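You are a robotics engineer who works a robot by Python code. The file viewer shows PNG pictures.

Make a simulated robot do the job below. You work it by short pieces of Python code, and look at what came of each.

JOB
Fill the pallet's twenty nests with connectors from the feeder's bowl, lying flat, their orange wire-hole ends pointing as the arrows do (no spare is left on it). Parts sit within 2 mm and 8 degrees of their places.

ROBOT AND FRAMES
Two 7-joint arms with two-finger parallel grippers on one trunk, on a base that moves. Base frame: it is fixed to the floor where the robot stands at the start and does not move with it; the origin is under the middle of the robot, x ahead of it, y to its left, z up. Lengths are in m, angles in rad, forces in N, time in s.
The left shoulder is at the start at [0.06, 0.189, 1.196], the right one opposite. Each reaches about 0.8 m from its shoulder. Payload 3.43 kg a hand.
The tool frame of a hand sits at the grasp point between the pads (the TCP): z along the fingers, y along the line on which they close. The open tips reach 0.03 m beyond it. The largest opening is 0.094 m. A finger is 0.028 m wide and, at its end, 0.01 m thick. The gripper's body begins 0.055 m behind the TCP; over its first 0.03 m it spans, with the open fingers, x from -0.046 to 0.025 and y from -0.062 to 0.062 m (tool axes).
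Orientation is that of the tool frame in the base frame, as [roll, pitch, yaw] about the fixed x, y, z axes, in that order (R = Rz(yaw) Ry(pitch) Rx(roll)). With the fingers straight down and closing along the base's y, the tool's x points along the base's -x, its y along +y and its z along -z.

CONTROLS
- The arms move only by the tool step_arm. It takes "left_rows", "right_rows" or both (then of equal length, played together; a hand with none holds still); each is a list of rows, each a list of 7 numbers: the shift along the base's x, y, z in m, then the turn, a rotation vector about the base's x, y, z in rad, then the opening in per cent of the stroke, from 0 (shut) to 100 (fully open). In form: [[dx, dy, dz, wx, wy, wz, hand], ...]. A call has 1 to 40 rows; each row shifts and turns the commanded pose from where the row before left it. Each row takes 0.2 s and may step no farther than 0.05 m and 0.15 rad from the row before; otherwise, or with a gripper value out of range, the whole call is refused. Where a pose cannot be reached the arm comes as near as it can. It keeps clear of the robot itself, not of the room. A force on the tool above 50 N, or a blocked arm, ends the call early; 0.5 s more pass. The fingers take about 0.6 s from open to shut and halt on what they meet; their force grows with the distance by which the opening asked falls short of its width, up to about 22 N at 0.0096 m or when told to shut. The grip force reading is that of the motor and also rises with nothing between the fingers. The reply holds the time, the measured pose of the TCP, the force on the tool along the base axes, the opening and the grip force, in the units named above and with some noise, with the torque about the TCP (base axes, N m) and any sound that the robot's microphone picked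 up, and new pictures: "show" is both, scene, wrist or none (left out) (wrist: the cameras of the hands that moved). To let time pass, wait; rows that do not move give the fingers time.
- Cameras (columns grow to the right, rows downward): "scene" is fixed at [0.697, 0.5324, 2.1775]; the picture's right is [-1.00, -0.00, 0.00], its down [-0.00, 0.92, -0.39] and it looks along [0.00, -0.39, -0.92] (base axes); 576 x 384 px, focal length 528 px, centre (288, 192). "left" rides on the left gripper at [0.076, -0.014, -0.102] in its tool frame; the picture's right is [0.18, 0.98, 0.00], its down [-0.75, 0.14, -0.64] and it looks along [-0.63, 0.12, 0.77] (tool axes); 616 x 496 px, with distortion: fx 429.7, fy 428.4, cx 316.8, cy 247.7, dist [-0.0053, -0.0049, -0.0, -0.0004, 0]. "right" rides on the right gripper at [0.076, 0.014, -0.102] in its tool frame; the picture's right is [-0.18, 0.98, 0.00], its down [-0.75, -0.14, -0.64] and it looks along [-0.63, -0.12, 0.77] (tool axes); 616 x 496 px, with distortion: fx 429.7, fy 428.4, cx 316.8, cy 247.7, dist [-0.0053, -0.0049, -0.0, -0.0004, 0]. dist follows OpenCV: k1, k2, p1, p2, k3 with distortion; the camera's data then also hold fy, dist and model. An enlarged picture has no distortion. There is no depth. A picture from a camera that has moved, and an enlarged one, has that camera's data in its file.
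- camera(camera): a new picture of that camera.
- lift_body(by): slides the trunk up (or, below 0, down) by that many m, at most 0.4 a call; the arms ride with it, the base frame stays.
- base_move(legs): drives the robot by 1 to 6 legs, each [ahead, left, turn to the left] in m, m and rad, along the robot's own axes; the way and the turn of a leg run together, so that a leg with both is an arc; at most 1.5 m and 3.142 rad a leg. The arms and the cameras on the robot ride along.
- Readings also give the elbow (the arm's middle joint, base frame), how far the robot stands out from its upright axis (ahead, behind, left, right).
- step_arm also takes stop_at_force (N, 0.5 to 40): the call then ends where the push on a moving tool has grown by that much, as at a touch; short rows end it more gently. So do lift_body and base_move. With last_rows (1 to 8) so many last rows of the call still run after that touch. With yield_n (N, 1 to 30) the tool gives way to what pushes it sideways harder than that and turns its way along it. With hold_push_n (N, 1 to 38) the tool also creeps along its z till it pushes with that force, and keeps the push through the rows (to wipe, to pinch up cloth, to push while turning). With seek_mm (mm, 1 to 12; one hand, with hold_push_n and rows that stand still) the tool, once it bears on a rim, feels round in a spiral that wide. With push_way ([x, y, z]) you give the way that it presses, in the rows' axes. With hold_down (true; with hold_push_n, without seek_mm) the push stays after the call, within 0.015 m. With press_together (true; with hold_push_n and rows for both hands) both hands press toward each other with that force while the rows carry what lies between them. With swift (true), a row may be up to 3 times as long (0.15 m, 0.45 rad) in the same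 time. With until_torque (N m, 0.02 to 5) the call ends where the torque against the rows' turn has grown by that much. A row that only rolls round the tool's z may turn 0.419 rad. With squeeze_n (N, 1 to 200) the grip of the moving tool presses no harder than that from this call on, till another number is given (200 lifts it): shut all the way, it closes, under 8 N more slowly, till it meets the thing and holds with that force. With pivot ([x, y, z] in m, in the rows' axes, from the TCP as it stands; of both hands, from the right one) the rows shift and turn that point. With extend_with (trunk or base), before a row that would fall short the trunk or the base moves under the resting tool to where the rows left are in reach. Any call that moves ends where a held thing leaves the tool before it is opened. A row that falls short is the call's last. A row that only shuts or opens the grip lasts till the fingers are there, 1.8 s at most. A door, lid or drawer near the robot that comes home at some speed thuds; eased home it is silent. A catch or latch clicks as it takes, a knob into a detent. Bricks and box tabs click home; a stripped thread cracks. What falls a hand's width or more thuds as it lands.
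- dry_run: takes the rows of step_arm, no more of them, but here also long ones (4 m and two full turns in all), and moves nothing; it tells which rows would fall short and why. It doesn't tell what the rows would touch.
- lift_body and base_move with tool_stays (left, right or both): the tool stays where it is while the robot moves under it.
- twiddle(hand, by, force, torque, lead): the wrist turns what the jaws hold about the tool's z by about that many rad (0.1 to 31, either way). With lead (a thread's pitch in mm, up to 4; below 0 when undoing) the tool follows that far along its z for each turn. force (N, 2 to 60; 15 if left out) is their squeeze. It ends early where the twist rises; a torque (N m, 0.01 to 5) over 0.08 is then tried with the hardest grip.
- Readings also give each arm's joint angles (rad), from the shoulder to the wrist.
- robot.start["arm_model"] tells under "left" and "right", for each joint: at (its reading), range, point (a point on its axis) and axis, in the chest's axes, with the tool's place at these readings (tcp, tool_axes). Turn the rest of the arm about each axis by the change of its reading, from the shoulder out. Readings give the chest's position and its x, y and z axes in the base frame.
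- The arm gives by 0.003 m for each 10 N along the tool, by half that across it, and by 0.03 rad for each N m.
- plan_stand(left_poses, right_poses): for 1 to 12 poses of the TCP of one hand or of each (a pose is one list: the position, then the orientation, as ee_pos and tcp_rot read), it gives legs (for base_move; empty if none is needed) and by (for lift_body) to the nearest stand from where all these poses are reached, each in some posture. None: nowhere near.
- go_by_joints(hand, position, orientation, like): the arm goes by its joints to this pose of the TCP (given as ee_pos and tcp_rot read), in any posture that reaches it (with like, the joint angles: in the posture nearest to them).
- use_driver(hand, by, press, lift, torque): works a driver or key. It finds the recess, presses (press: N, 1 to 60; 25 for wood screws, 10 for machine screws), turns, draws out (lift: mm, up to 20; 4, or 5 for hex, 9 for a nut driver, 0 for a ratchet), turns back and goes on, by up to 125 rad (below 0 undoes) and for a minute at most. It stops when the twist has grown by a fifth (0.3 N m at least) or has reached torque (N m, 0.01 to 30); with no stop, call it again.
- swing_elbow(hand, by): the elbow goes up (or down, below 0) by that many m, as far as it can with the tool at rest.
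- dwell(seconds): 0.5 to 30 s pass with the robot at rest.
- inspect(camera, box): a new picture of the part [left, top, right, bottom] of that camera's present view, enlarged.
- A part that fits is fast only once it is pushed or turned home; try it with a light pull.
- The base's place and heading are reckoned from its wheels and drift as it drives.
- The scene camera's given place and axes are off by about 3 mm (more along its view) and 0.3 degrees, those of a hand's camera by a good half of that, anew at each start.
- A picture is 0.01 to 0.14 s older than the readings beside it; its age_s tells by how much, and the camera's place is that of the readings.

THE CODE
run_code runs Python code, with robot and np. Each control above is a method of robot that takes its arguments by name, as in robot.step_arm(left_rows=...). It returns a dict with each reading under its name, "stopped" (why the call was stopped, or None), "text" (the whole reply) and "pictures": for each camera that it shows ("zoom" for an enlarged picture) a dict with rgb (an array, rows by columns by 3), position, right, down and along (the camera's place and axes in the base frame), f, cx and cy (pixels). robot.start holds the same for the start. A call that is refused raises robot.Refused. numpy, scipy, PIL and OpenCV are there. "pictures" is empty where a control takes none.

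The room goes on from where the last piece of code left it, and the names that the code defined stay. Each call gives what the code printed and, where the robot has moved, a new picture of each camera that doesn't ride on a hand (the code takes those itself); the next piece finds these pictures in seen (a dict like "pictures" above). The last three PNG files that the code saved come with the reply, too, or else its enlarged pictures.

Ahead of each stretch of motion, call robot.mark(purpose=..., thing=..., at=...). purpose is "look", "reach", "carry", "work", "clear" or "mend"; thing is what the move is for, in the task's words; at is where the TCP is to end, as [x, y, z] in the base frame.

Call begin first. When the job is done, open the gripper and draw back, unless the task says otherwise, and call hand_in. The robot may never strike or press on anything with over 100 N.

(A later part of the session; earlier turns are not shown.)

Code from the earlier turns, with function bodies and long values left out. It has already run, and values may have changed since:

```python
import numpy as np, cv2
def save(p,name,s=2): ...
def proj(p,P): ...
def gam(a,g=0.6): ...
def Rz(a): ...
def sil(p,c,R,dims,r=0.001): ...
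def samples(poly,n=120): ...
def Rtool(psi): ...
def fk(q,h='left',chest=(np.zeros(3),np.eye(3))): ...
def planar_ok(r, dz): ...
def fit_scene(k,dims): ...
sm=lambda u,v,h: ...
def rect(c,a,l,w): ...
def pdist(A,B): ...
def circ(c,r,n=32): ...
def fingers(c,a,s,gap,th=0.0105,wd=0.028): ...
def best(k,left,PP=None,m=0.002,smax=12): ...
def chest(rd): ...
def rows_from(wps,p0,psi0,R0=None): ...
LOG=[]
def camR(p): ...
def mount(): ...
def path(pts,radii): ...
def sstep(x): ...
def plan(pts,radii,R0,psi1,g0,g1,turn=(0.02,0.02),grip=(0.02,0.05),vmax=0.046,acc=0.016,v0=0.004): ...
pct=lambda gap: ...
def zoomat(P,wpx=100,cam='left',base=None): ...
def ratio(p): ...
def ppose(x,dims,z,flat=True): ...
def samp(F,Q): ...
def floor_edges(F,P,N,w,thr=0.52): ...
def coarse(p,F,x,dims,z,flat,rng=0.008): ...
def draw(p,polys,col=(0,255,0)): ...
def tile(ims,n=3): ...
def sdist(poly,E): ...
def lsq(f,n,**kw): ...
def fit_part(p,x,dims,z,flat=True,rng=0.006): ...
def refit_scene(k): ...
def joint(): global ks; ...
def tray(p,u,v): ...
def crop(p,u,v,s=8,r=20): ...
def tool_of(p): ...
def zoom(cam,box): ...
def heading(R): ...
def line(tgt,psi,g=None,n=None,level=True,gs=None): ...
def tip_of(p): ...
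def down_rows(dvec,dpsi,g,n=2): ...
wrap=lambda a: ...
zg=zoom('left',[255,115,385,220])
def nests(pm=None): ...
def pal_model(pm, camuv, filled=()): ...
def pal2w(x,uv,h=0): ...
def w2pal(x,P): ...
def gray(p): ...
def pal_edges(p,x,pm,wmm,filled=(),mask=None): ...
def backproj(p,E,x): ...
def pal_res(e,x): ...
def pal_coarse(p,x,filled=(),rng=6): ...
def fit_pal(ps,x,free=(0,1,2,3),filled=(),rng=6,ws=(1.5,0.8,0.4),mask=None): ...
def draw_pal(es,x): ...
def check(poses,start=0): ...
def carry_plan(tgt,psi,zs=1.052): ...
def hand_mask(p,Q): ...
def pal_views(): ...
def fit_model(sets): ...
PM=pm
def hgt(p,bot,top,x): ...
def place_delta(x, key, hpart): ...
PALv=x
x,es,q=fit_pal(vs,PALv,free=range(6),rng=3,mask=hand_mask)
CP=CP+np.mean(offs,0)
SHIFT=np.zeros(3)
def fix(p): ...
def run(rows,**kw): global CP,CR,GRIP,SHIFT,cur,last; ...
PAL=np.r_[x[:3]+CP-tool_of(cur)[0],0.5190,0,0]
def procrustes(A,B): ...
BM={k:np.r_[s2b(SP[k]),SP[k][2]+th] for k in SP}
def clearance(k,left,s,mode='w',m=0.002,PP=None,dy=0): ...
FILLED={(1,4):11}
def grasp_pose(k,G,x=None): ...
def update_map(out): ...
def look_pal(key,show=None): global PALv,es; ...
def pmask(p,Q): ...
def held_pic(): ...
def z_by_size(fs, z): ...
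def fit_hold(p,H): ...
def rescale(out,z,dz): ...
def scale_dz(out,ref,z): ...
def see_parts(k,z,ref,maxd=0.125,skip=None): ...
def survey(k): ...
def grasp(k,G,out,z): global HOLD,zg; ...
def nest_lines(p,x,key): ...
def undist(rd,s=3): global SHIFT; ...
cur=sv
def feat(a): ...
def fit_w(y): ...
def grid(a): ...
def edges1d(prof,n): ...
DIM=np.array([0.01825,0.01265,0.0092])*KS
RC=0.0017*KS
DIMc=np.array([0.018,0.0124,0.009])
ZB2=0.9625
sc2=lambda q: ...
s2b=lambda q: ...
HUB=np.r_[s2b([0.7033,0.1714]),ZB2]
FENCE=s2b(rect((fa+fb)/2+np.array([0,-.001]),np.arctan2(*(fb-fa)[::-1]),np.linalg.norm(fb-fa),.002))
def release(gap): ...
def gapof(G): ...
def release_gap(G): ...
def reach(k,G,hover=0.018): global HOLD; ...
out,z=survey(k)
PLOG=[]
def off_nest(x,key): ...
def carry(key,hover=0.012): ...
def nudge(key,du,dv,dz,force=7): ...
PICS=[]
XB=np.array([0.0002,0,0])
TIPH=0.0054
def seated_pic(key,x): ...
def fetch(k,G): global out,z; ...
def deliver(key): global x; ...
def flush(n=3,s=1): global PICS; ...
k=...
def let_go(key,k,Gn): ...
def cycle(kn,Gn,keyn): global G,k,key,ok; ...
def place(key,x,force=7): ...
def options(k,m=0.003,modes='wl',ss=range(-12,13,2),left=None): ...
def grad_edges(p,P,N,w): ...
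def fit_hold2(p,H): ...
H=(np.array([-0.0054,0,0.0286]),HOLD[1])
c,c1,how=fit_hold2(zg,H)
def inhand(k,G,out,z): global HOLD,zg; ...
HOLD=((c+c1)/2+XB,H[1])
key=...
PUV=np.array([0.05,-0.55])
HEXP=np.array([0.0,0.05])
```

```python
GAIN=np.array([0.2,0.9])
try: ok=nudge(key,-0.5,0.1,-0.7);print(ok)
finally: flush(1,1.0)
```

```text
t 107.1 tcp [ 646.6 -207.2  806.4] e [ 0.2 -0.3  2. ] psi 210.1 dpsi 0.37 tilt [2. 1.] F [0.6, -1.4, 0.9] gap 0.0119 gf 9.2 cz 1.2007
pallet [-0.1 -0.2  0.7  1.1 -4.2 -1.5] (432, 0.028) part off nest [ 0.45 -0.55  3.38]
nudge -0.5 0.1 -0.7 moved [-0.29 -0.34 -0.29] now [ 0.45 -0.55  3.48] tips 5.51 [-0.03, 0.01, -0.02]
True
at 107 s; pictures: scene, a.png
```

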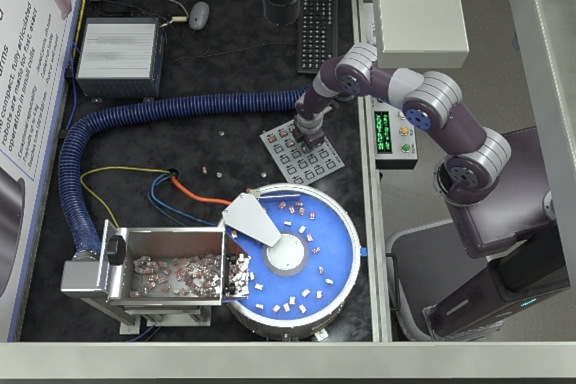

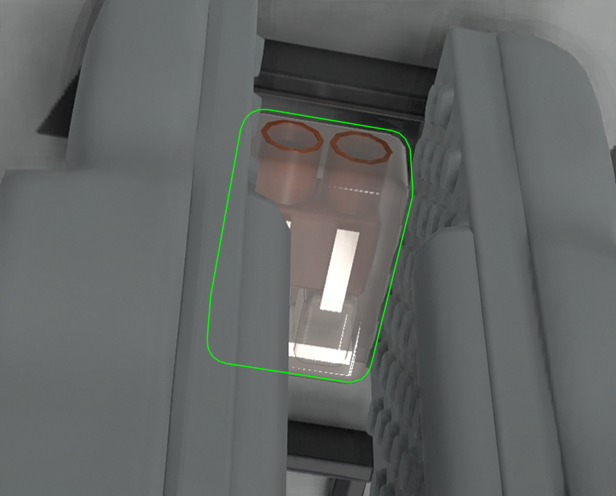

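```python
options(16,modes='w',m=0.0028)
Gn=dict(mode='w',s=-0.004,m=0.0028,psi=225)
try: let_go(key,k,Gn)
finally: flush(1,1.6)
```

```text
16 224 w -12:-2.6(21) -10:-0.6(21) -8:1.4(21) -6:3.4(21) -4:3.1(17) -2:1.9(17) 0:0.7(17) 2:-0.5(17) 4:-1.7(17) 6:-2.9(17) 8:-4.1(17) 10:-5.3(17) 12:-5.9(17)
t 107.8 tcp [ 646.6 -207.2  806.4] e [-0.   1.1 -0.6] psi 210.1 dpsi 0.36 tilt [0. 2.] F [-0.7, -0.8, 0.0] gap 0.0179 gf 0.1 cz 1.2007
pallet [-0.  -0.3 -1.3  0.9 -3.9 -0.1] (409, 0.042) part off nest [ 0.37 -0.29  2.77]
at 108 s; pictures: scene, a.png
```

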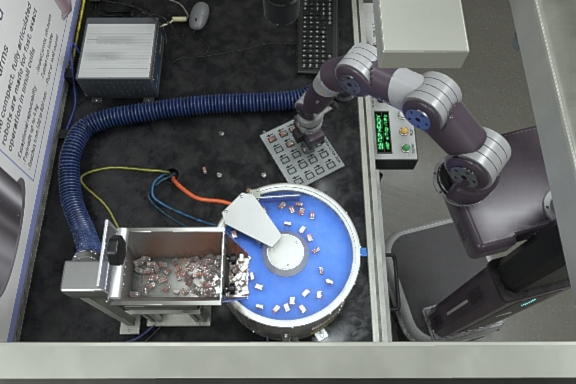

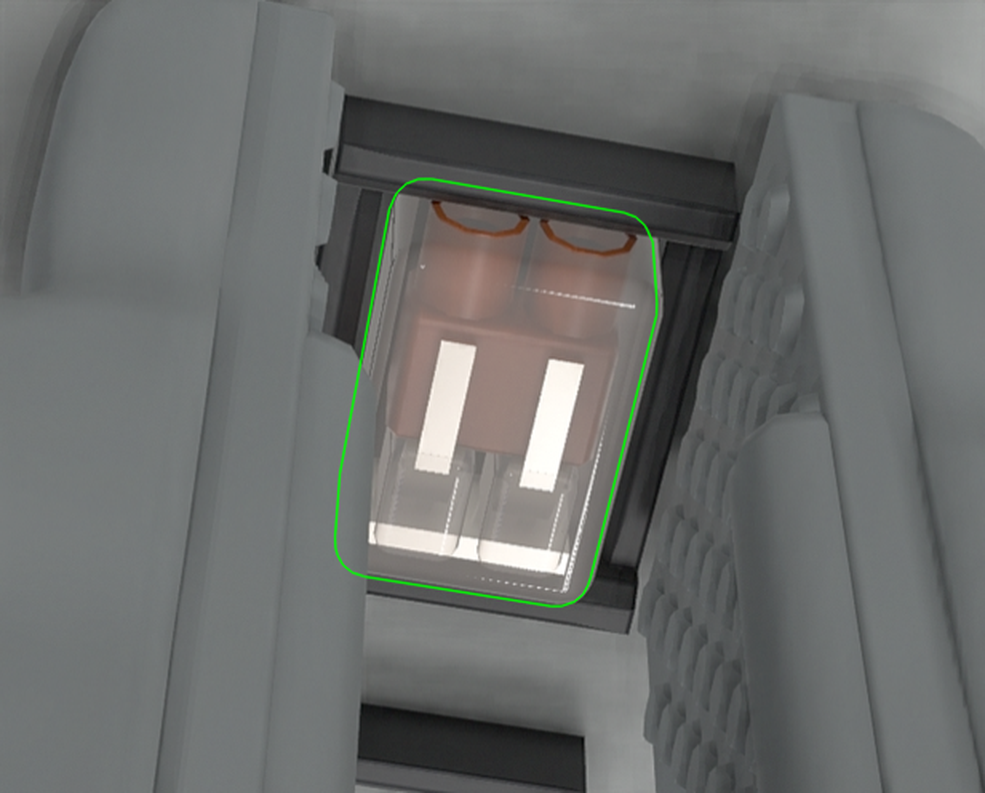

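```python
def refresh():
    global cur
    cur=fix(robot.camera(camera='left')['pictures']['left'])
def place(key,x,force=7):
    hp=max(0.0008,TIPH-(HOLD[0][2]+0.0045-0.030))
    d,dp=place_delta(x,key,hp-0.0001);assert np.linalg.norm(d[:2])<0.005 and abs(dp)<0.05
    o0=off_nest(x,key);dev=(-(d@Rz(x[3]))[:2]*1000)-HEXP;soft=np.clip(dev,-1.5,1.5);corr=-(GAIN*soft+(dev-soft))
    d=Rz(x[3])@np.r_[corr/1000,d[2]]
    if abs(dp)<0.008: dp=0
    r=run(down_rows(d,dp,GRIP,3),stop_at_force=force)
    x,o=look_pal(key);o=off_nest(x,key);cmd=d@Rz(x[3])*1000
    need=PUV+corr-o[:2];PLOG.append((key,o0,cmd,o,need,r['left_wrist_force'],bool(r['stopped'])))
    print('hover',o0.round(2),'commanded',cmd.round(2),'now',o.round(2),'need',need.round(2),'tips %.2f'%w2pal(x,tip_of(cur))[2])
    PICS.append(held_pic())
    return (not r['stopped']) and o[2]<3.7 and abs(o[0])<0.9 and abs(o[1])<0.9 and r['left_wrist_force'][2]<2.8
try:
    k,G=16,dict(Gn,s=-0.005);ok=False;fetch(k,G);key=(0,2);carry(key);x,o=look_pal(key)
    print(cur['age_s'],cur['raw']['position']);refresh();print(cur['age_s'],cur['raw']['position']);x,o=look_pal(key)
    ok=place(key,x);print(ok)
finally: flush(3,1.0)
```

```text
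reach 16 17 rows, clear 19.4 gap 18.0 turn 14
t 112.4 tcp [ 660.9  271.4 1010.5] e [-1.2 -1.1  2.3] psi 224.2 dpsi 0.23 tilt [-0.  2.] F [0.4, 0.2, 0.0] gap 0.0179 gf 0.1 cz 1.2002
survey [16, 17] dz size -0.84 scale 0.05 -> -0.72 res 0.00 floor 960.6 | part 16 [ 1.2  0.8 -0.1] 120 0.04
clearance 3.9 17 delta [  0.3   1.8 -15.2] -0.3
t 113.9 tcp [661.2 273.2 995.3] e [-0.7 -0.7  0.9] psi 224.0 dpsi 0.26 tilt [-4.  0.] F [0.4, 0.7, -0.2] gap 0.012 gf 8.9 cz 1.2002
in hand [ 4.62  0.   29.02] at prior depth [ 4.81  0.   28.6 ] expected x 4.87 [True, True]
carry (0, 2) 18 rows, clear 18.7 turn -14
t 118.4 tcp [ 622.1 -221.1  817.5] e [ 0.2 -1.   0.3] psi 210.2 dpsi 0.49 tilt [-1.  4.] F [-0.5, -0.6, 0.1] gap 0.012 gf 9.6 cz 1.2004
pallet [-0.4  0.4  0.1 -0.4 -4.2  0.2] (360, 0.007) part off nest [ 0.21 -1.13 11.96]
0.046 [ 0.5641 -0.274   0.9215]
0.046 [ 0.5641 -0.274   0.9215]
pallet [-0.4  0.4  0.1 -0.4 -4.3  0.3] (361, 0.006) part off nest [ 0.21 -1.13 11.95]
t 119.4 tcp [ 621.5 -220.2  807.5] e [-0.1  0.8  0.7] psi 209.7 dpsi 0.48 tilt [-2.  4.] F [0.3, -1.0, 0.0] gap 0.012 gf 9.1 cz 1.2004
pallet [ 0.1  0.2 -0.2 -0.7 -4.   1. ] (329, 0.009) part off nest [-0.17  0.44  2.6 ]
hover [ 0.21 -1.13 12.05] commanded [ -0.05   0.99 -10.07] now [-0.17  0.44  2.7 ] need [ 0.18 -0.  ] tips 6.13
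True
at 119 s; pictures: scene, a.png
```

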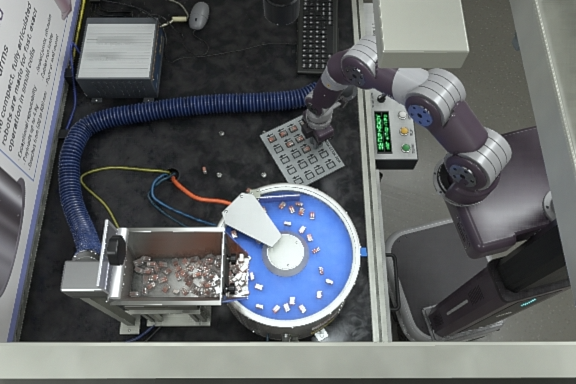

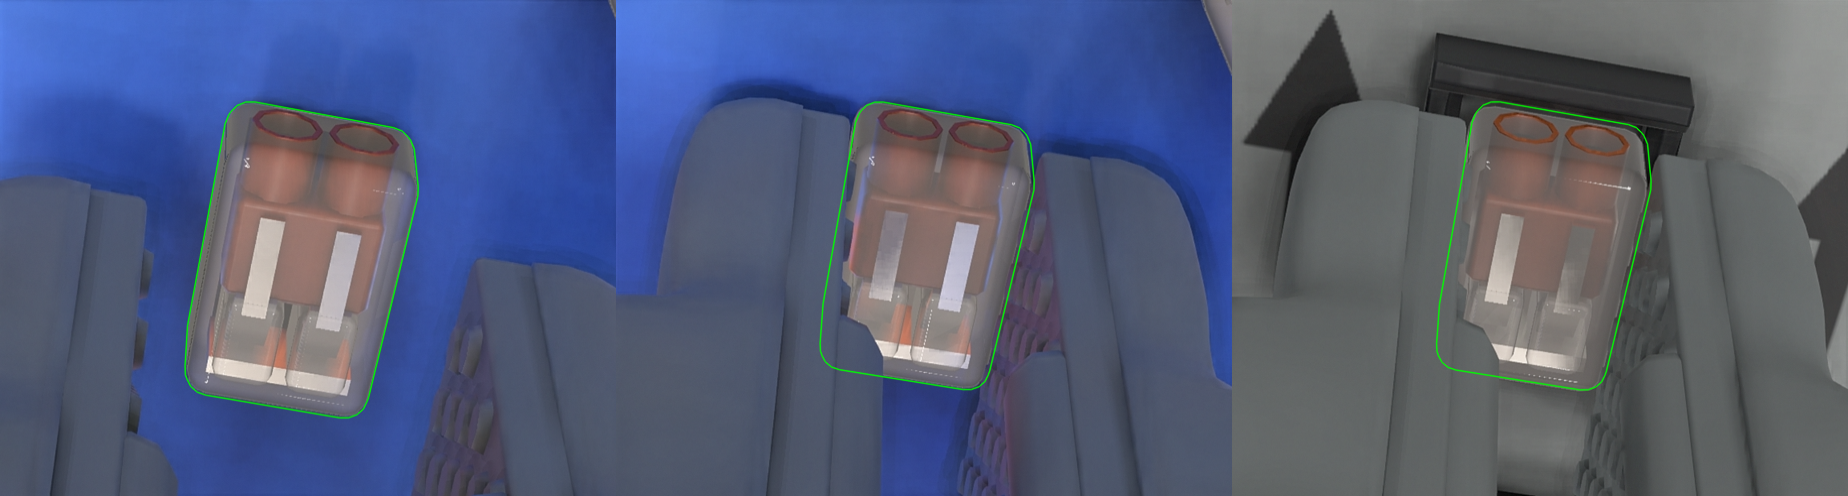

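```python
GAIN=np.array([0.2,0.7]);TIPH=0.0053;PUV=np.array([0.05,-0.5]);POFF=Rz(PAL[3])@np.r_[PUV,0]/1000;HEXP=np.array([-0.1,0.0])
try: cycle(17,dict(mode='w',s=0,m=0.003,psi=261),(3,3))
finally: flush(4,0.75)
```

```text
t 120.1 tcp [ 621.5 -220.2  807.5] e [-0.8  1.3 -0.2] psi 209.3 dpsi 0.07 tilt [-1.  7.] F [-0.2, 0.6, -0.3] gap 0.0188 gf 0.1 cz 1.2004
pallet [ 0.  -0.1 -0.5  0.8 -3.1 -0.7] (285, 0.004) part off nest [0.1  0.82 2.08]
reach 17 18 rows, clear 17.9 gap 18.4 turn 52
t 124.7 tcp [ 626.5  271.6 1010.5] e [-1.   1.3 -0.8] psi 260.9 dpsi 0.04 tilt [-5. -5.] F [0.6, -0.4, 0.5] gap 0.0188 gf 0.0 cz 1.2006
survey [17, 18, 19, 20, 35] dz size -0.83 scale -0.29 -> -0.53 res 0.25 floor 962.4 | part 17 [ 2.2 -1.5 -0.1] 117 0.031
clearance 11.0 rim delta [  1.4  -0.3 -13.4] -0.2
t 126.2 tcp [627.9 271.3 997.1] e [-1.   0.3 -0.8] psi 260.9 dpsi 0.18 tilt [-6. -3.] F [-0.6, 0.9, 0.1] gap 0.0118 gf 8.6 cz 1.2006
in hand [ 1.68  0.   24.49] at prior depth [ 0.04  0.   28.6 ] expected x 0.04 [False, False]
Traceback (most recent call last):
  File "code53", line 8, in cycle
    let_go(key,k,Gn);k,G=kn,Gn;ok=False;fetch(k,G);key=keyn;ok=deliver(key)
                                        ~~~~~^^^^^
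  File "code52", line 16, in fetch
    grasp(k,G,out,z)
    ~~~~~^^^^^^^^^^^
  File "code37", line 43, in grasp
    LEFT.discard(k);return inhand(k,G,out,z)
                           ~~~~~~^^^^^^^^^^^
  File "code59", line 8, in inhand
    assert abs(c[0]-c0[0])<0.002 and 0.0268<c[2]<0.031
           ^^^^^^^^^^^^^^^^^^^^^^^^^^^^^^^^^^^^^^^^^^^
AssertionError
at 126 s; pictures: scene, a.png
```

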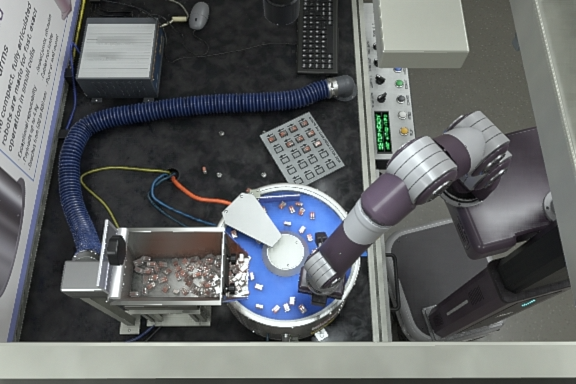

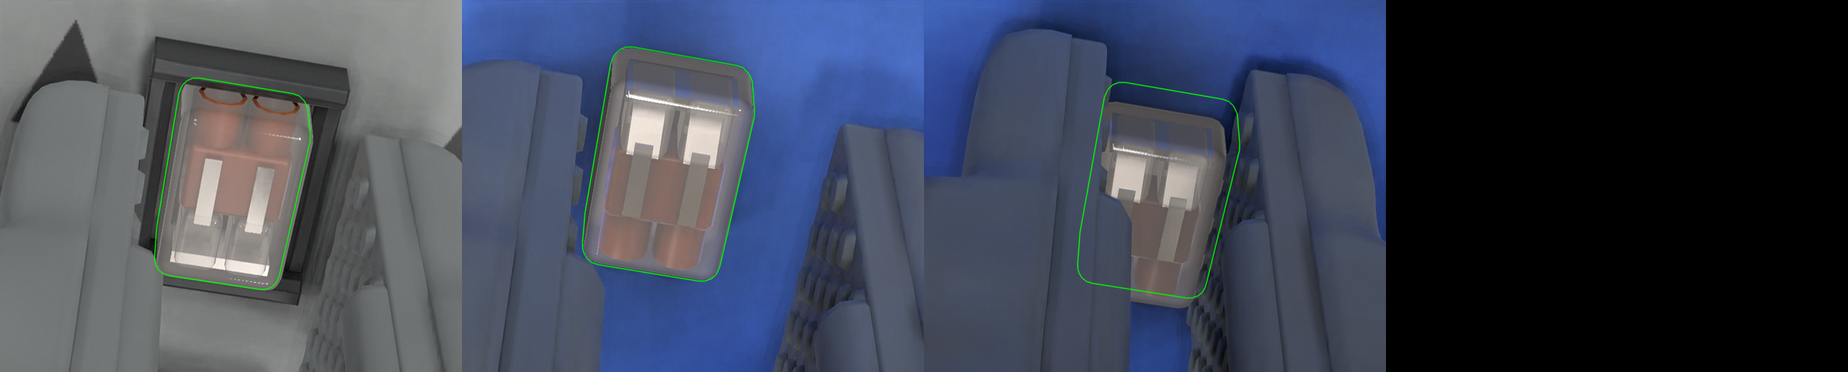

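```python
def scan_hold(p,H,rng=0.004):
    t,R=tool_of(p);M=np.clip((ratio(p)-0.45)/0.15,0,1);bestv=(-9,0)
    for dx in np.arange(-rng,rng+1e-6,0.00025):
        P,N=samples(sil(p,t+R@(H[0]+[dx,0,0]),R@H[1],DIM,RC),200);m=np.abs(N[:,1])>0.95
        sc=np.nan_to_num(samp(M,P[m]-5*N[m])-samp(M,P[m]+5*N[m])).mean()
        if sc>bestv[0]: bestv=(sc,dx)
    return (H[0]+[bestv[1],0,0],H[1])
def inhand(k,G,out,z):
    global HOLD,zg
    f=out[k];t,R=tool_of(cur);c,Rp,_=ppose(f['x'],DIM,z);c0=R.T@(c-t);H=(np.array([c0[0],0,0.0286]),np.round(R.T@Rp))
    zg=zoomat(t+R@H[0],130);H=scan_hold(zg,H);c,c1,how=fit_hold2(zg,H);w=0.75 if all(how) else 0.5;cc=w*c+(1-w)*c1;HOLD=(cc+XB,H[1])
    print('in hand',(c*1000).round(2),'at prior depth',(c1*1000).round(2),'expected x %.2f'%(c0[0]*1000),how)
    PICS.append(draw(zg,[sil(zg,t+R@c,R@H[1],DIM,RC)]))
    assert abs(c[0]-c0[0])<0.003 and 0.0268<c[2]<0.031 and any(how)
try: inhand(k,G,out,z)
finally: flush(1,1.6)
```

```text
in hand [-1.71  0.   27.4 ] at prior depth [-2.31  0.   28.6 ] expected x 0.04 [True, True]
at 126 s; pictures: a.png
```

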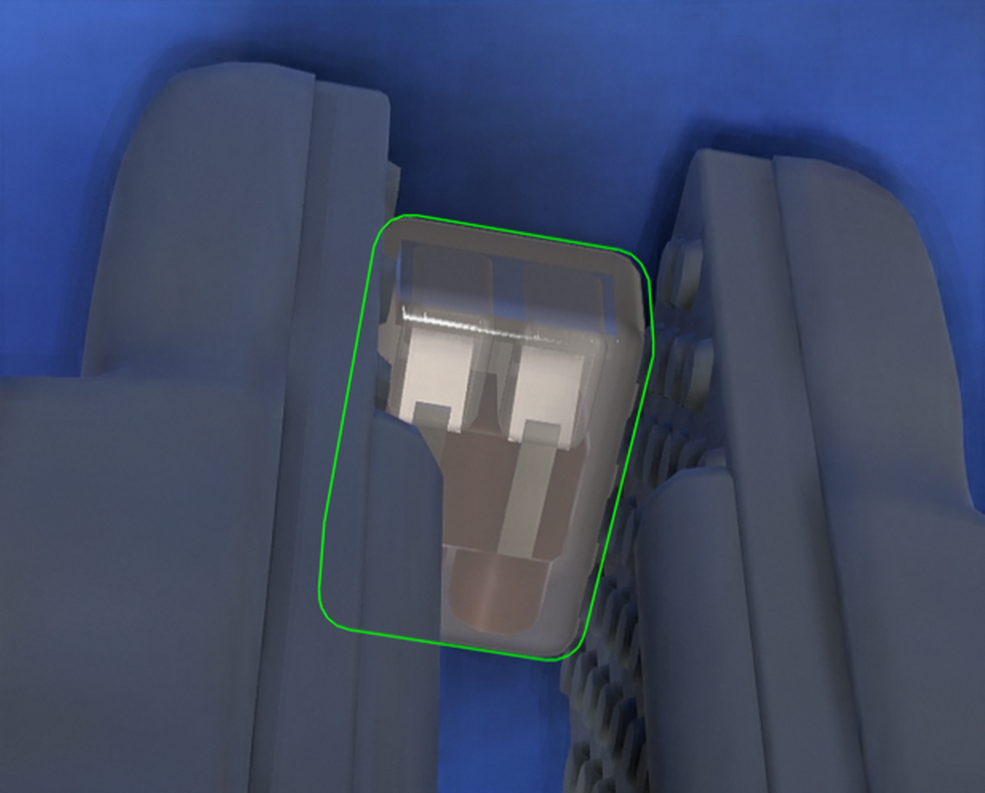

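```python
try: key=(3,3);ok=deliver(key)
finally: flush(1,1.0)
```

```text
carry (3, 3) 18 rows, clear 18.6 turn -51
t 130.7 tcp [ 731.7 -204.5  816.3] e [-0.7 -1.8 -2.2] psi 210.1 dpsi 0.34 tilt [-3.  5.] F [0.7, -0.3, -0.7] gap 0.0118 gf 8.6 cz 1.202
pallet [ 0.6  1.1 -0.9  0.8 -1.9 -1.4] (365, 0.053) part off nest [-1.05 -1.02 10.49]
Traceback (most recent call last):
  File "code67", line 2, in <module>
    try: key=(3,3);ok=deliver(key)
                      ~~~~~~~^^^^^
  File "code52", line 19, in deliver
    carry(key);x,o=look_pal(key);ok=place(key,x);print('OK' if ok else 'NOT SEATED');return ok
                   ~~~~~~~~^^^^^
  File "code35", line 56, in look_pal
    assert q[0]>100 and q[1]<0.05
           ^^^^^^^^^^^^^^^^^^^^^^
AssertionError
at 131 s; pictures: scene, 441_zoom.png, 442_zoom.png, 443_zoom.png
```

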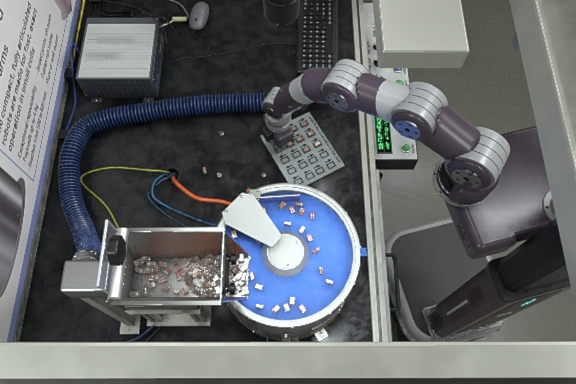

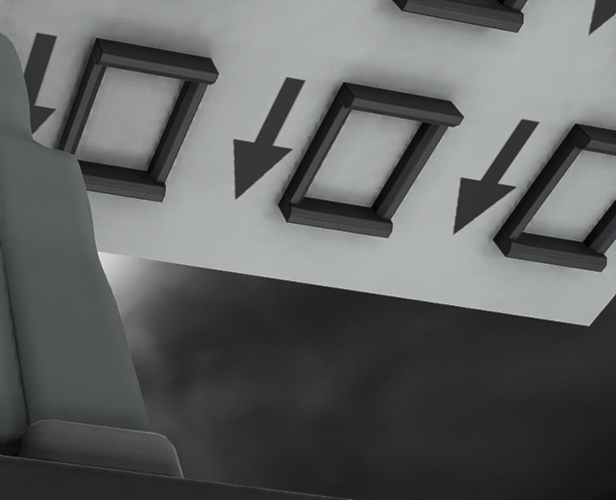

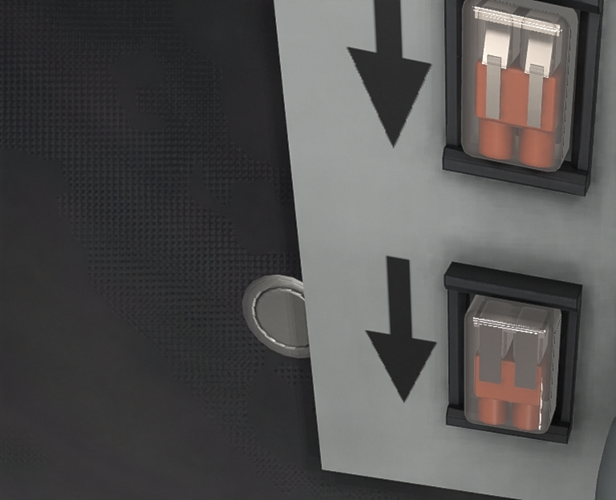

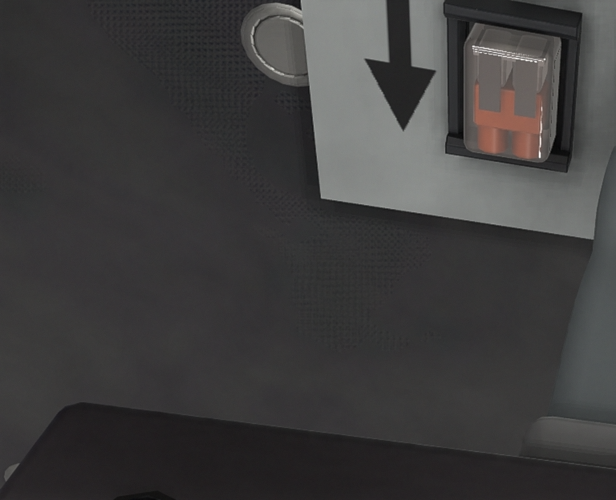

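```python
x=PALv.copy();vs=[e['p'] for e in es];fl=tuple(FILLED)
for it in range(4):
    x,es2,q=fit_pal(vs,x,free=range(6),filled=fl,rng=0,ws=(.4,),mask=pmask);print(q,off_nest(x,key).round(2),x[3:]*1000,[(len(e['E']),round(float(np.median(np.abs(pal_res(e,x)))),3)) for e in es2])
for e in es2:
    rr=pal_res(e,x);print(e['p']['f'],e['p']['cx'],e['p']['cy'],[ (t_,round(float(np.median(rr[e['T'][:,2]==t_])),3)) for t_ in set(e['T'][:,2])], np.linalg.lstsq(e['N'],rr,rcond=None)[0].round(3))
save(tile(draw_pal(es2,x)),'a.png',1)
```

```text
(365, 0.057) [-1.05 -1.02 10.59] [519.7992  -1.8091  -1.2837] [(139, 0.059), (84, 0.059), (70, 0.002), (48, 0.005), (24, 0.065)]
(365, 0.059) [-1.05 -1.02 10.59] [519.842   -1.8486  -1.2988] [(139, 0.061), (84, 0.064), (70, 0.001), (48, 0.004), (24, 0.062)]
(365, 0.059) [-1.05 -1.02 10.58] [519.8019  -1.7898  -1.4124] [(139, 0.059), (84, 0.061), (70, 0.001), (48, 0.003), (24, 0.065)]
(365, 0.059) [-1.05 -1.02 10.59] [519.8278  -1.8628  -1.3218] [(139, 0.06), (84, 0.062), (70, 0.0), (48, 0.003), (24, 0.063)]
1047.8 -120.2 612.7 [(np.int64(0), 0.0), (np.int64(1), 0.059), (np.int64(2), -0.001)] [-0.017 -0.021]
1052.0 -120.7 292.6 [(np.int64(0), -0.0), (np.int64(1), -0.003), (np.int64(2), -0.001)] [ 0.043 -0.005]
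1055.9 312.1 613.9 [(np.int64(0), 0.0), (np.int64(1), 0.064), (np.int64(2), 0.031)] [-0.022  0.015]
1048.8 779.0 612.9 [(np.int64(0), 0.0), (np.int64(1), 0.064)] [0.022 0.011]
1052.7 779.5 342.0 [(np.int64(0), 0.033), (np.int64(1), 0.063)] [0.111 0.023]
at 131 s; pictures: a.png
```

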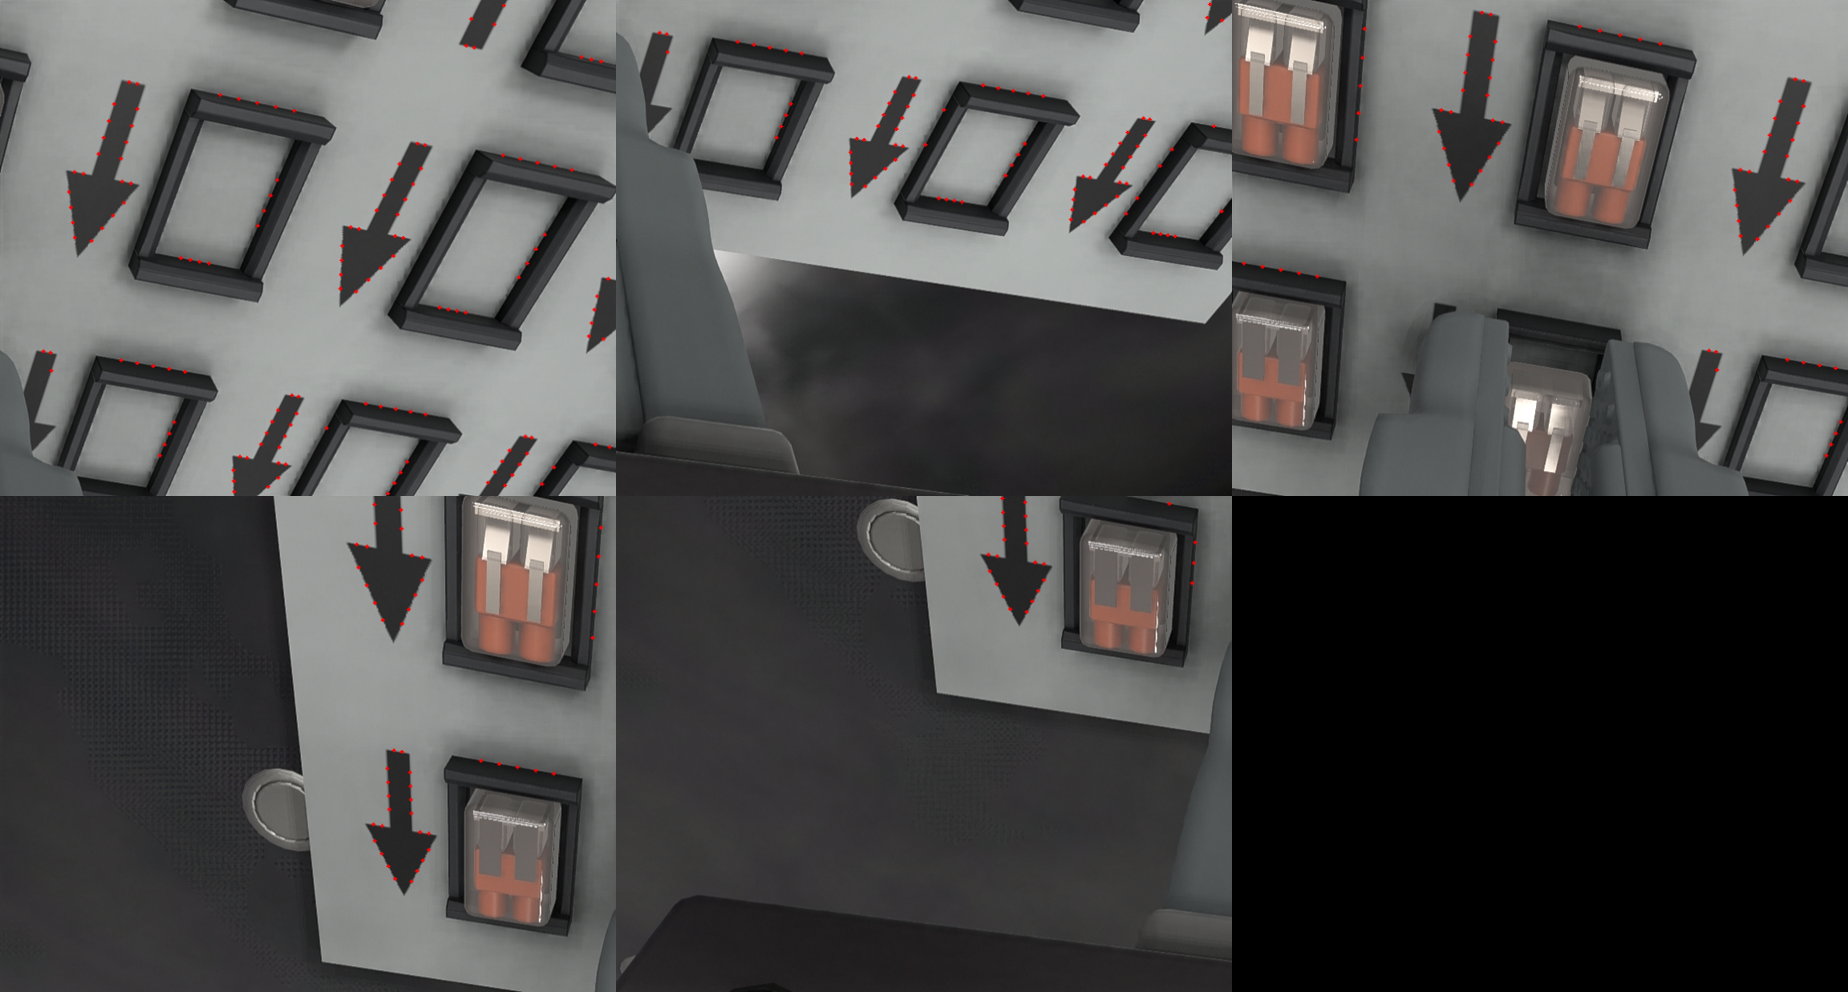

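```python
def look_pal(key,show=None):
    global PALv,es
    vs=[zoom('left',b) for b in ([190,0,440,201],[366,0,616,201],[366,130,616,331],[0,0,250,201],[0,110,250,311])]
    x0=PAL.copy();x0[2]+=SHIFT[2];fl=tuple(FILLED)
    ns=[len(pal_edges(v,x0,PM,2.5,fl,pmask)['E']) for v in vs];vs=[vs[i] for i in np.argsort(ns)[::-1] if ns[i]>=12]
    x,es,q=fit_pal(vs,x0,free=(0,1,3),filled=fl,rng=5,ws=(1.2,.7),mask=pmask)
    x,es,q=fit_pal(vs,x,free=range(6),filled=fl,rng=0,ws=(.7,.4),mask=pmask);PALv=x
    o=off_nest(x,key)
    print('  pallet',((x-x0)*1000).round(1),q,'off',o.round(2))
    assert q[0]>60 and q[1]<0.1 and np.abs(x[4:]).max()<0.02
    return x,o
try: ok=place(key,x);print(ok)
finally: flush(1,1.0)
```

```text
t 131.7 tcp [ 731.5 -203.8  808.8] e [ 0.4 -0.7  0.5] psi 210.0 dpsi 0.25 tilt [-1.  6.] F [0.7, 0.2, 0.5] gap 0.0118 gf 8.6 cz 1.202
  pallet [ 0.4  0.6  0.6 -0.8 -1.6 -3.2] (339, 0.053) off [-0.3   0.04  4.26]
hover [-1.05 -1.02 10.59] commanded [ 0.19  0.71 -7.49] now [-0.3   0.04  4.26] need [0.54 0.17] tips 6.46
False
at 132 s; pictures: scene, a.png
```

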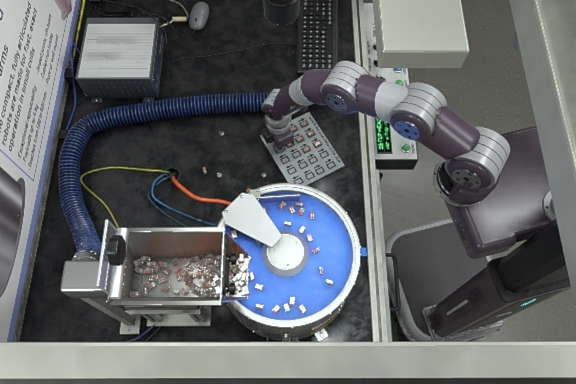

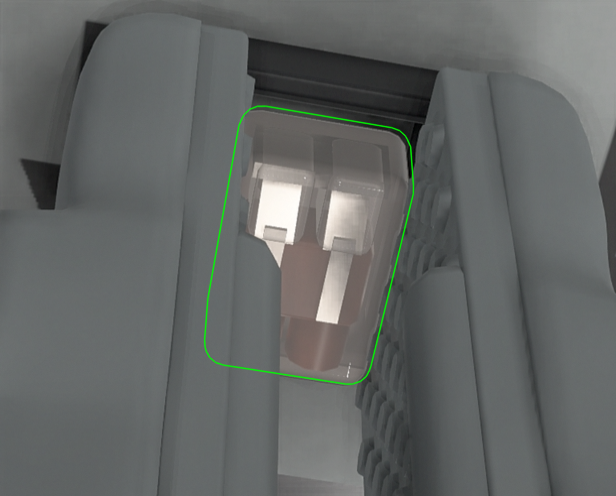

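```python
ZEND=0.8070
def place(key,x,force=7):
    hp=max(0.0008,TIPH-(HOLD[0][2]+0.0045-0.030))
    d,dp=place_delta(x,key,hp-0.0001);assert np.linalg.norm(d[:2])<0.005 and abs(dp)<0.05
    o0=off_nest(x,key);dev=(-(d@Rz(x[3]))[:2]*1000)-HEXP;soft=np.clip(dev,-1.5,1.5);corr=-(GAIN*soft+(dev-soft))
    dz=ZEND-CP[2];dz=dz+np.clip(0.35*(d[2]-dz),-0.0007,0.0007);assert abs(dz-d[2])<0.0025
    d=Rz(x[3])@np.r_[corr/1000,dz]
    if abs(dp)<0.008: dp=0
    r=run(down_rows(d,dp,GRIP,3),stop_at_force=force)
    x,o=look_pal(key);cmd=d@Rz(x[3])*1000
    need=PUV+corr-o[:2];PLOG.append((key,o0,cmd,o,need,r['left_wrist_force'],bool(r['stopped'])))
    tips=w2pal(x,tip_of(cur))[2]
    print('hover',o0.round(2),'commanded',cmd.round(2),'now',o.round(2),'need',need.round(2),'tips %.2f'%tips)
    PICS.append(held_pic())
    return (not r['stopped']) and o[2]<3.7 and abs(o[0])<0.9 and abs(o[1])<0.9 and (r['left_wrist_force'][2]<2.8 or tips<5.3)
try:
    r=run([[0,0,-0.0014,0,0,0,GRIP]],stop_at_force=7);x,o=look_pal(key);PICS.append(held_pic());print(w2pal(x,tip_of(cur))[2])
    ok=o[2]<3.7 and abs(o[0])<0.9 and abs(o[1])<0.9;print(ok)
finally: flush(1,1.0)
```

```text
t 132.4 tcp [ 731.5 -203.8  807.4] e [-0.7  0.8  0.4] psi 210.0 dpsi 0.27 tilt [-4.  5.] F [0.2, 0.3, -0.8] gap 0.0118 gf 8.5 cz 1.202
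  pallet [ 0.2  0.4 -0.1 -0.4 -2.3 -0.9] (338, 0.055) off [-0.12  0.16  3.58]
5.781686752010813
True
at 132 s; pictures: scene, a.png
```

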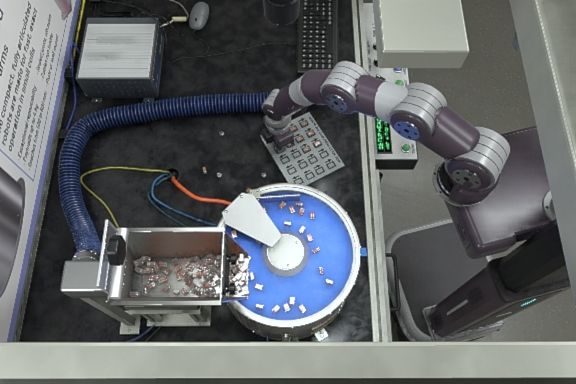

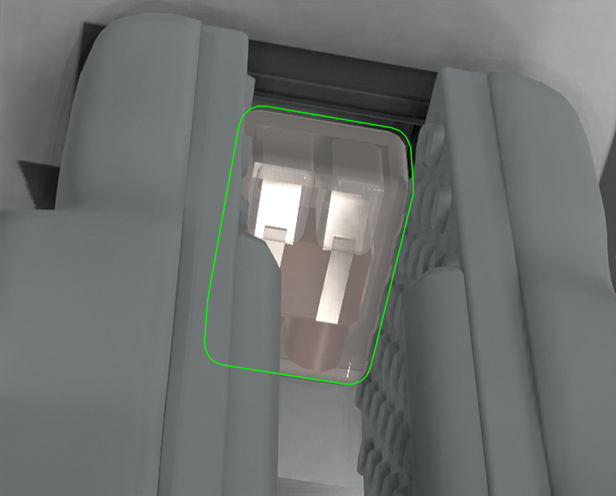

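```python
ZEND=0.8067
def logpic(tt):
    i=int(np.argmin([abs(rd['t']-tt) for rd,_ in LOG]));return undist(LOG[i][0],2)
def anchor(p,ks):
    o={k:fit_part(p,BM[k],DIM,ZB2,k<30,0.005) for k in ks};d=np.array([o[k]['x'][:2]-BM[k][:2] for k in ks]);print((d*1000).round(1).tolist())
    p['position']=p['position']-np.r_[np.median(d,0),0];return p
def ring(r,h,n=180): return np.array([[HUB[0]+r*np.cos(a),HUB[1]+r*np.sin(a),ZB2+h] for a in np.linspace(0,2*np.pi,n)])
def dots(p,a,P,col):
    m=(P-p['position'])@p['along']>0.03
    for q in proj(p,P[m]):
        if abs(q).max()<4000: cv2.circle(a,tuple(((q-.5)*16).astype(int)),24,col,-1,cv2.LINE_AA,4)
ims=[]
for tt,ks in ((124.7,(18,19,20,35)),(22.3,(2,3,4,31))):
    p=anchor(logpic(tt),ks);a=gam(p['rgb'],.8).copy()
    dots(p,a,ring(.160,0),(255,0,0));dots(p,a,ring(.163,.027),(0,255,0));dots(p,a,ring(.0566,.001),(255,0,0));dots(p,a,ring(.043,.015),(0,255,0))
    for h,col in ((0,(255,0,0)),(.035,(0,255,0))): dots(p,a,np.array([np.r_[FENCE[2]+(FENCE[3]-FENCE[2])*s,ZB2+h] for s in np.linspace(0,1,30)]),col)
    ims.append(a[:680])
save(np.vstack(ims),'a.png',1.25);print(FENCE)
```

```text
[[0.6, -1.0], [0.7, -1.2], [0.5, -1.1], [1.4, -0.8]]
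[[0.4, 1.5], [0.5, 1.6], [0.5, 1.6], [0.6, 1.6]]
[[0.6715 0.0363]
 [0.7685 0.0448]
 [0.7684 0.0467]
 [0.6713 0.0383]]
at 132 s; pictures: a.png
```

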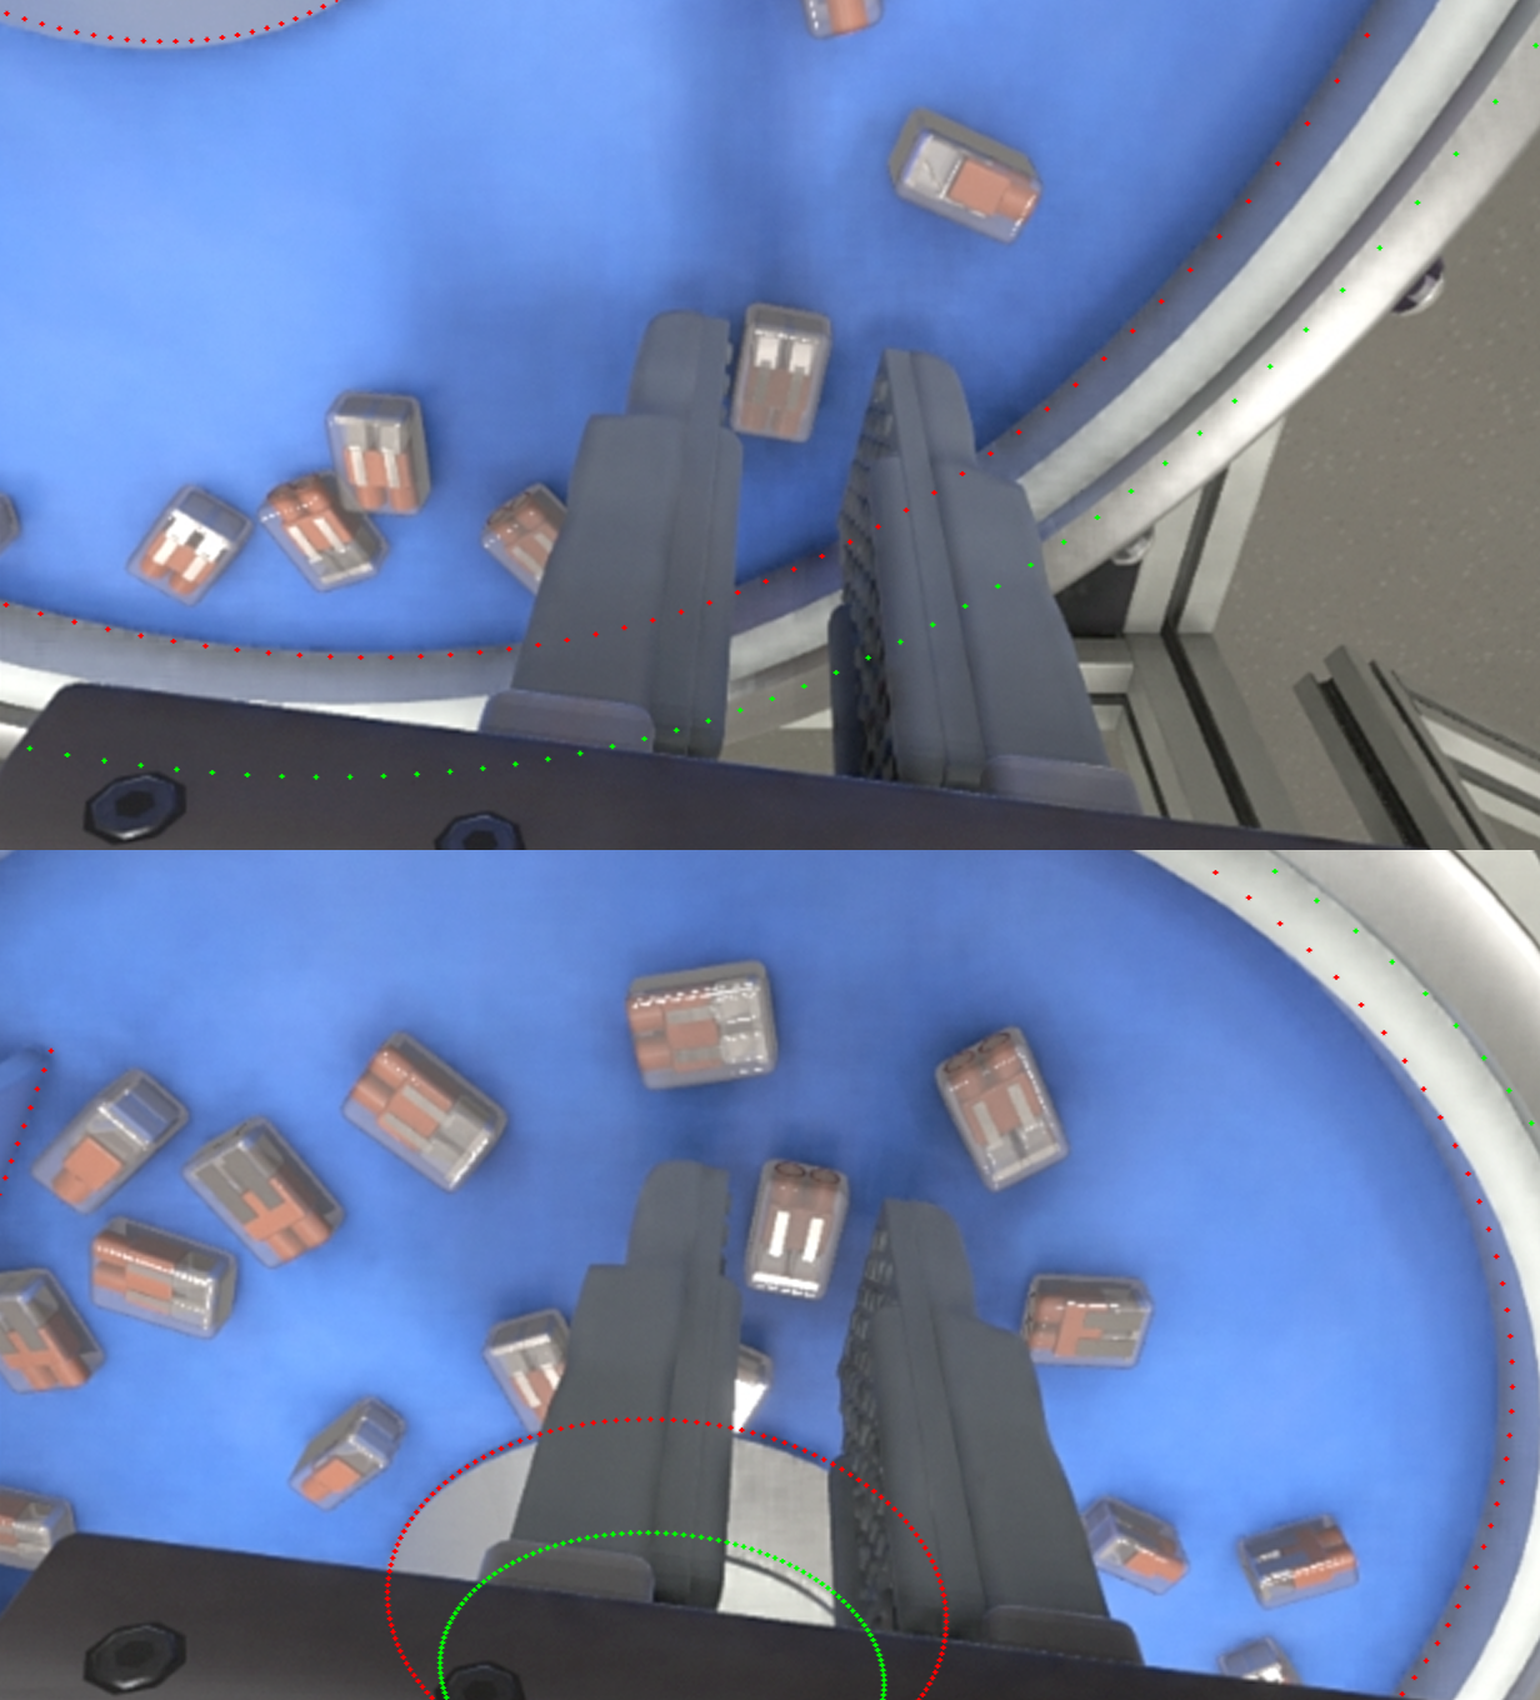

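```python
def clearance(k,left,s,mode='w',m=0.002,PP=None,dy=0):
    PP=PP or BM
    x=PP[k];a=x[2]+(0 if mode=='w' else np.pi/2);gap=(DIMc[1] if mode=='w' else DIMc[0])+2*m
    c=x[:2]+dy*np.array([-np.sin(a),np.cos(a)]);out=[]
    for F in fingers(c,a,s,gap):
        for j in left:
            if j!=k and np.linalg.norm(PP[j][:2]-x[:2])<.06: out.append((pdist(F,rect(PP[j][:2],PP[j][2],DIMc[0],DIMc[1] if j<30 else DIMc[2])),j))
        out.append((pdist(F,circ(HUB,.0555)),'hub'));out.append((.159-np.linalg.norm(F-HUB[:2],axis=1).max(),'rim'))
    for F in fingers(c,a,s,gap,th=.015,wd=.029): out.append((pdist(F,FENCE),'fence'))
    return min(out,key=lambda t:t[0])
options(21,m=0.0026,modes='w',ss=range(-3,4))
BOFF=np.array([0.0012,-0.0007,0])
try: cycle(21,dict(mode='w',s=0.0007,m=0.0026,psi=126),(2,2))
finally: flush(4,0.75)
```

```text
21 306 w -3:-0.4(rim) -2:0.5(rim) -1:1.4(rim) 0:2.3(rim) 1:2.0(18) 2:1.0(18) 3:0.0(18)
t 133.0 tcp [ 731.5 -203.8  807.4] e [-0.8  1.  -0.1] psi 210.0 dpsi 0.27 tilt [-6.  6.] F [-0.3, -0.3, 0.3] gap 0.0176 gf 0.1 cz 1.202
  pallet [ 0.2  0.2 -0.  -0.4 -2.4 -0.6] (330, 0.009) off [-0.13  0.34  2.96]
reach 21 18 rows, clear 18.0 gap 17.6 turn -83
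t 137.6 tcp [ 665.7  304.1 1010.5] e [0.5 1.2 1.6] psi 127.0 dpsi 0.62 tilt [-3. -1.] F [0.0, -0.4, -0.1] gap 0.0176 gf 0.1 cz 1.1998
survey [21, 34, 35] dz size -0.76 scale 0.16 -> -0.41 res 0.13 floor 961.3 | part 21 [ 1.3 -1.1 -0.7] 120 0.038
clearance 2.5 18 delta [  0.2  -0.4 -14.5] -1.4
t 139.1 tcp [665.9 303.7 996. ] e [1.6 0.9 0.4] psi 125.5 dpsi 0.5 tilt [ 5. -1.] F [0.1, -0.3, 0.2] gap 0.0119 gf 9.0 cz 1.1998
in hand [ 1.15  0.   27.05] at prior depth [ 0.41  0.   28.6 ] expected x 0.84 [True, True]
carry (2, 2) 18 rows, clear 14.5 turn 85
t 143.7 tcp [ 681.3 -187.2  816.1] e [-3.1 -0.7 -0.8] psi 209.9 dpsi 0.17 tilt [-3.  1.] F [-0.3, -0.2, -0.5] gap 0.012 gf 8.9 cz 1.2002
  pallet [ 1.7  0.5 -0.4  0.5 -3.9  0.9] (456, 0.047) off [-1.79 -0.1  11.64]
t 144.7 tcp [ 681.7 -186.9  807.1] e [-0.2 -0.6  0.4] psi 209.9 dpsi 0.18 tilt [-2.  2.] F [0.8, -0.4, 0.9] gap 0.012 gf 9.3 cz 1.2002
  pallet [ 0.8  0.5  0.1  0.5 -3.5  0.1] (451, 0.053) off [-0.43 -0.48  3.32]
hover [-1.79 -0.1  11.64] commanded [ 0.47  0.05 -8.99] now [-0.43 -0.48  3.32] need [0.95 0.03] tips 5.26
OK
at 145 s; pictures: scene, a.png
```

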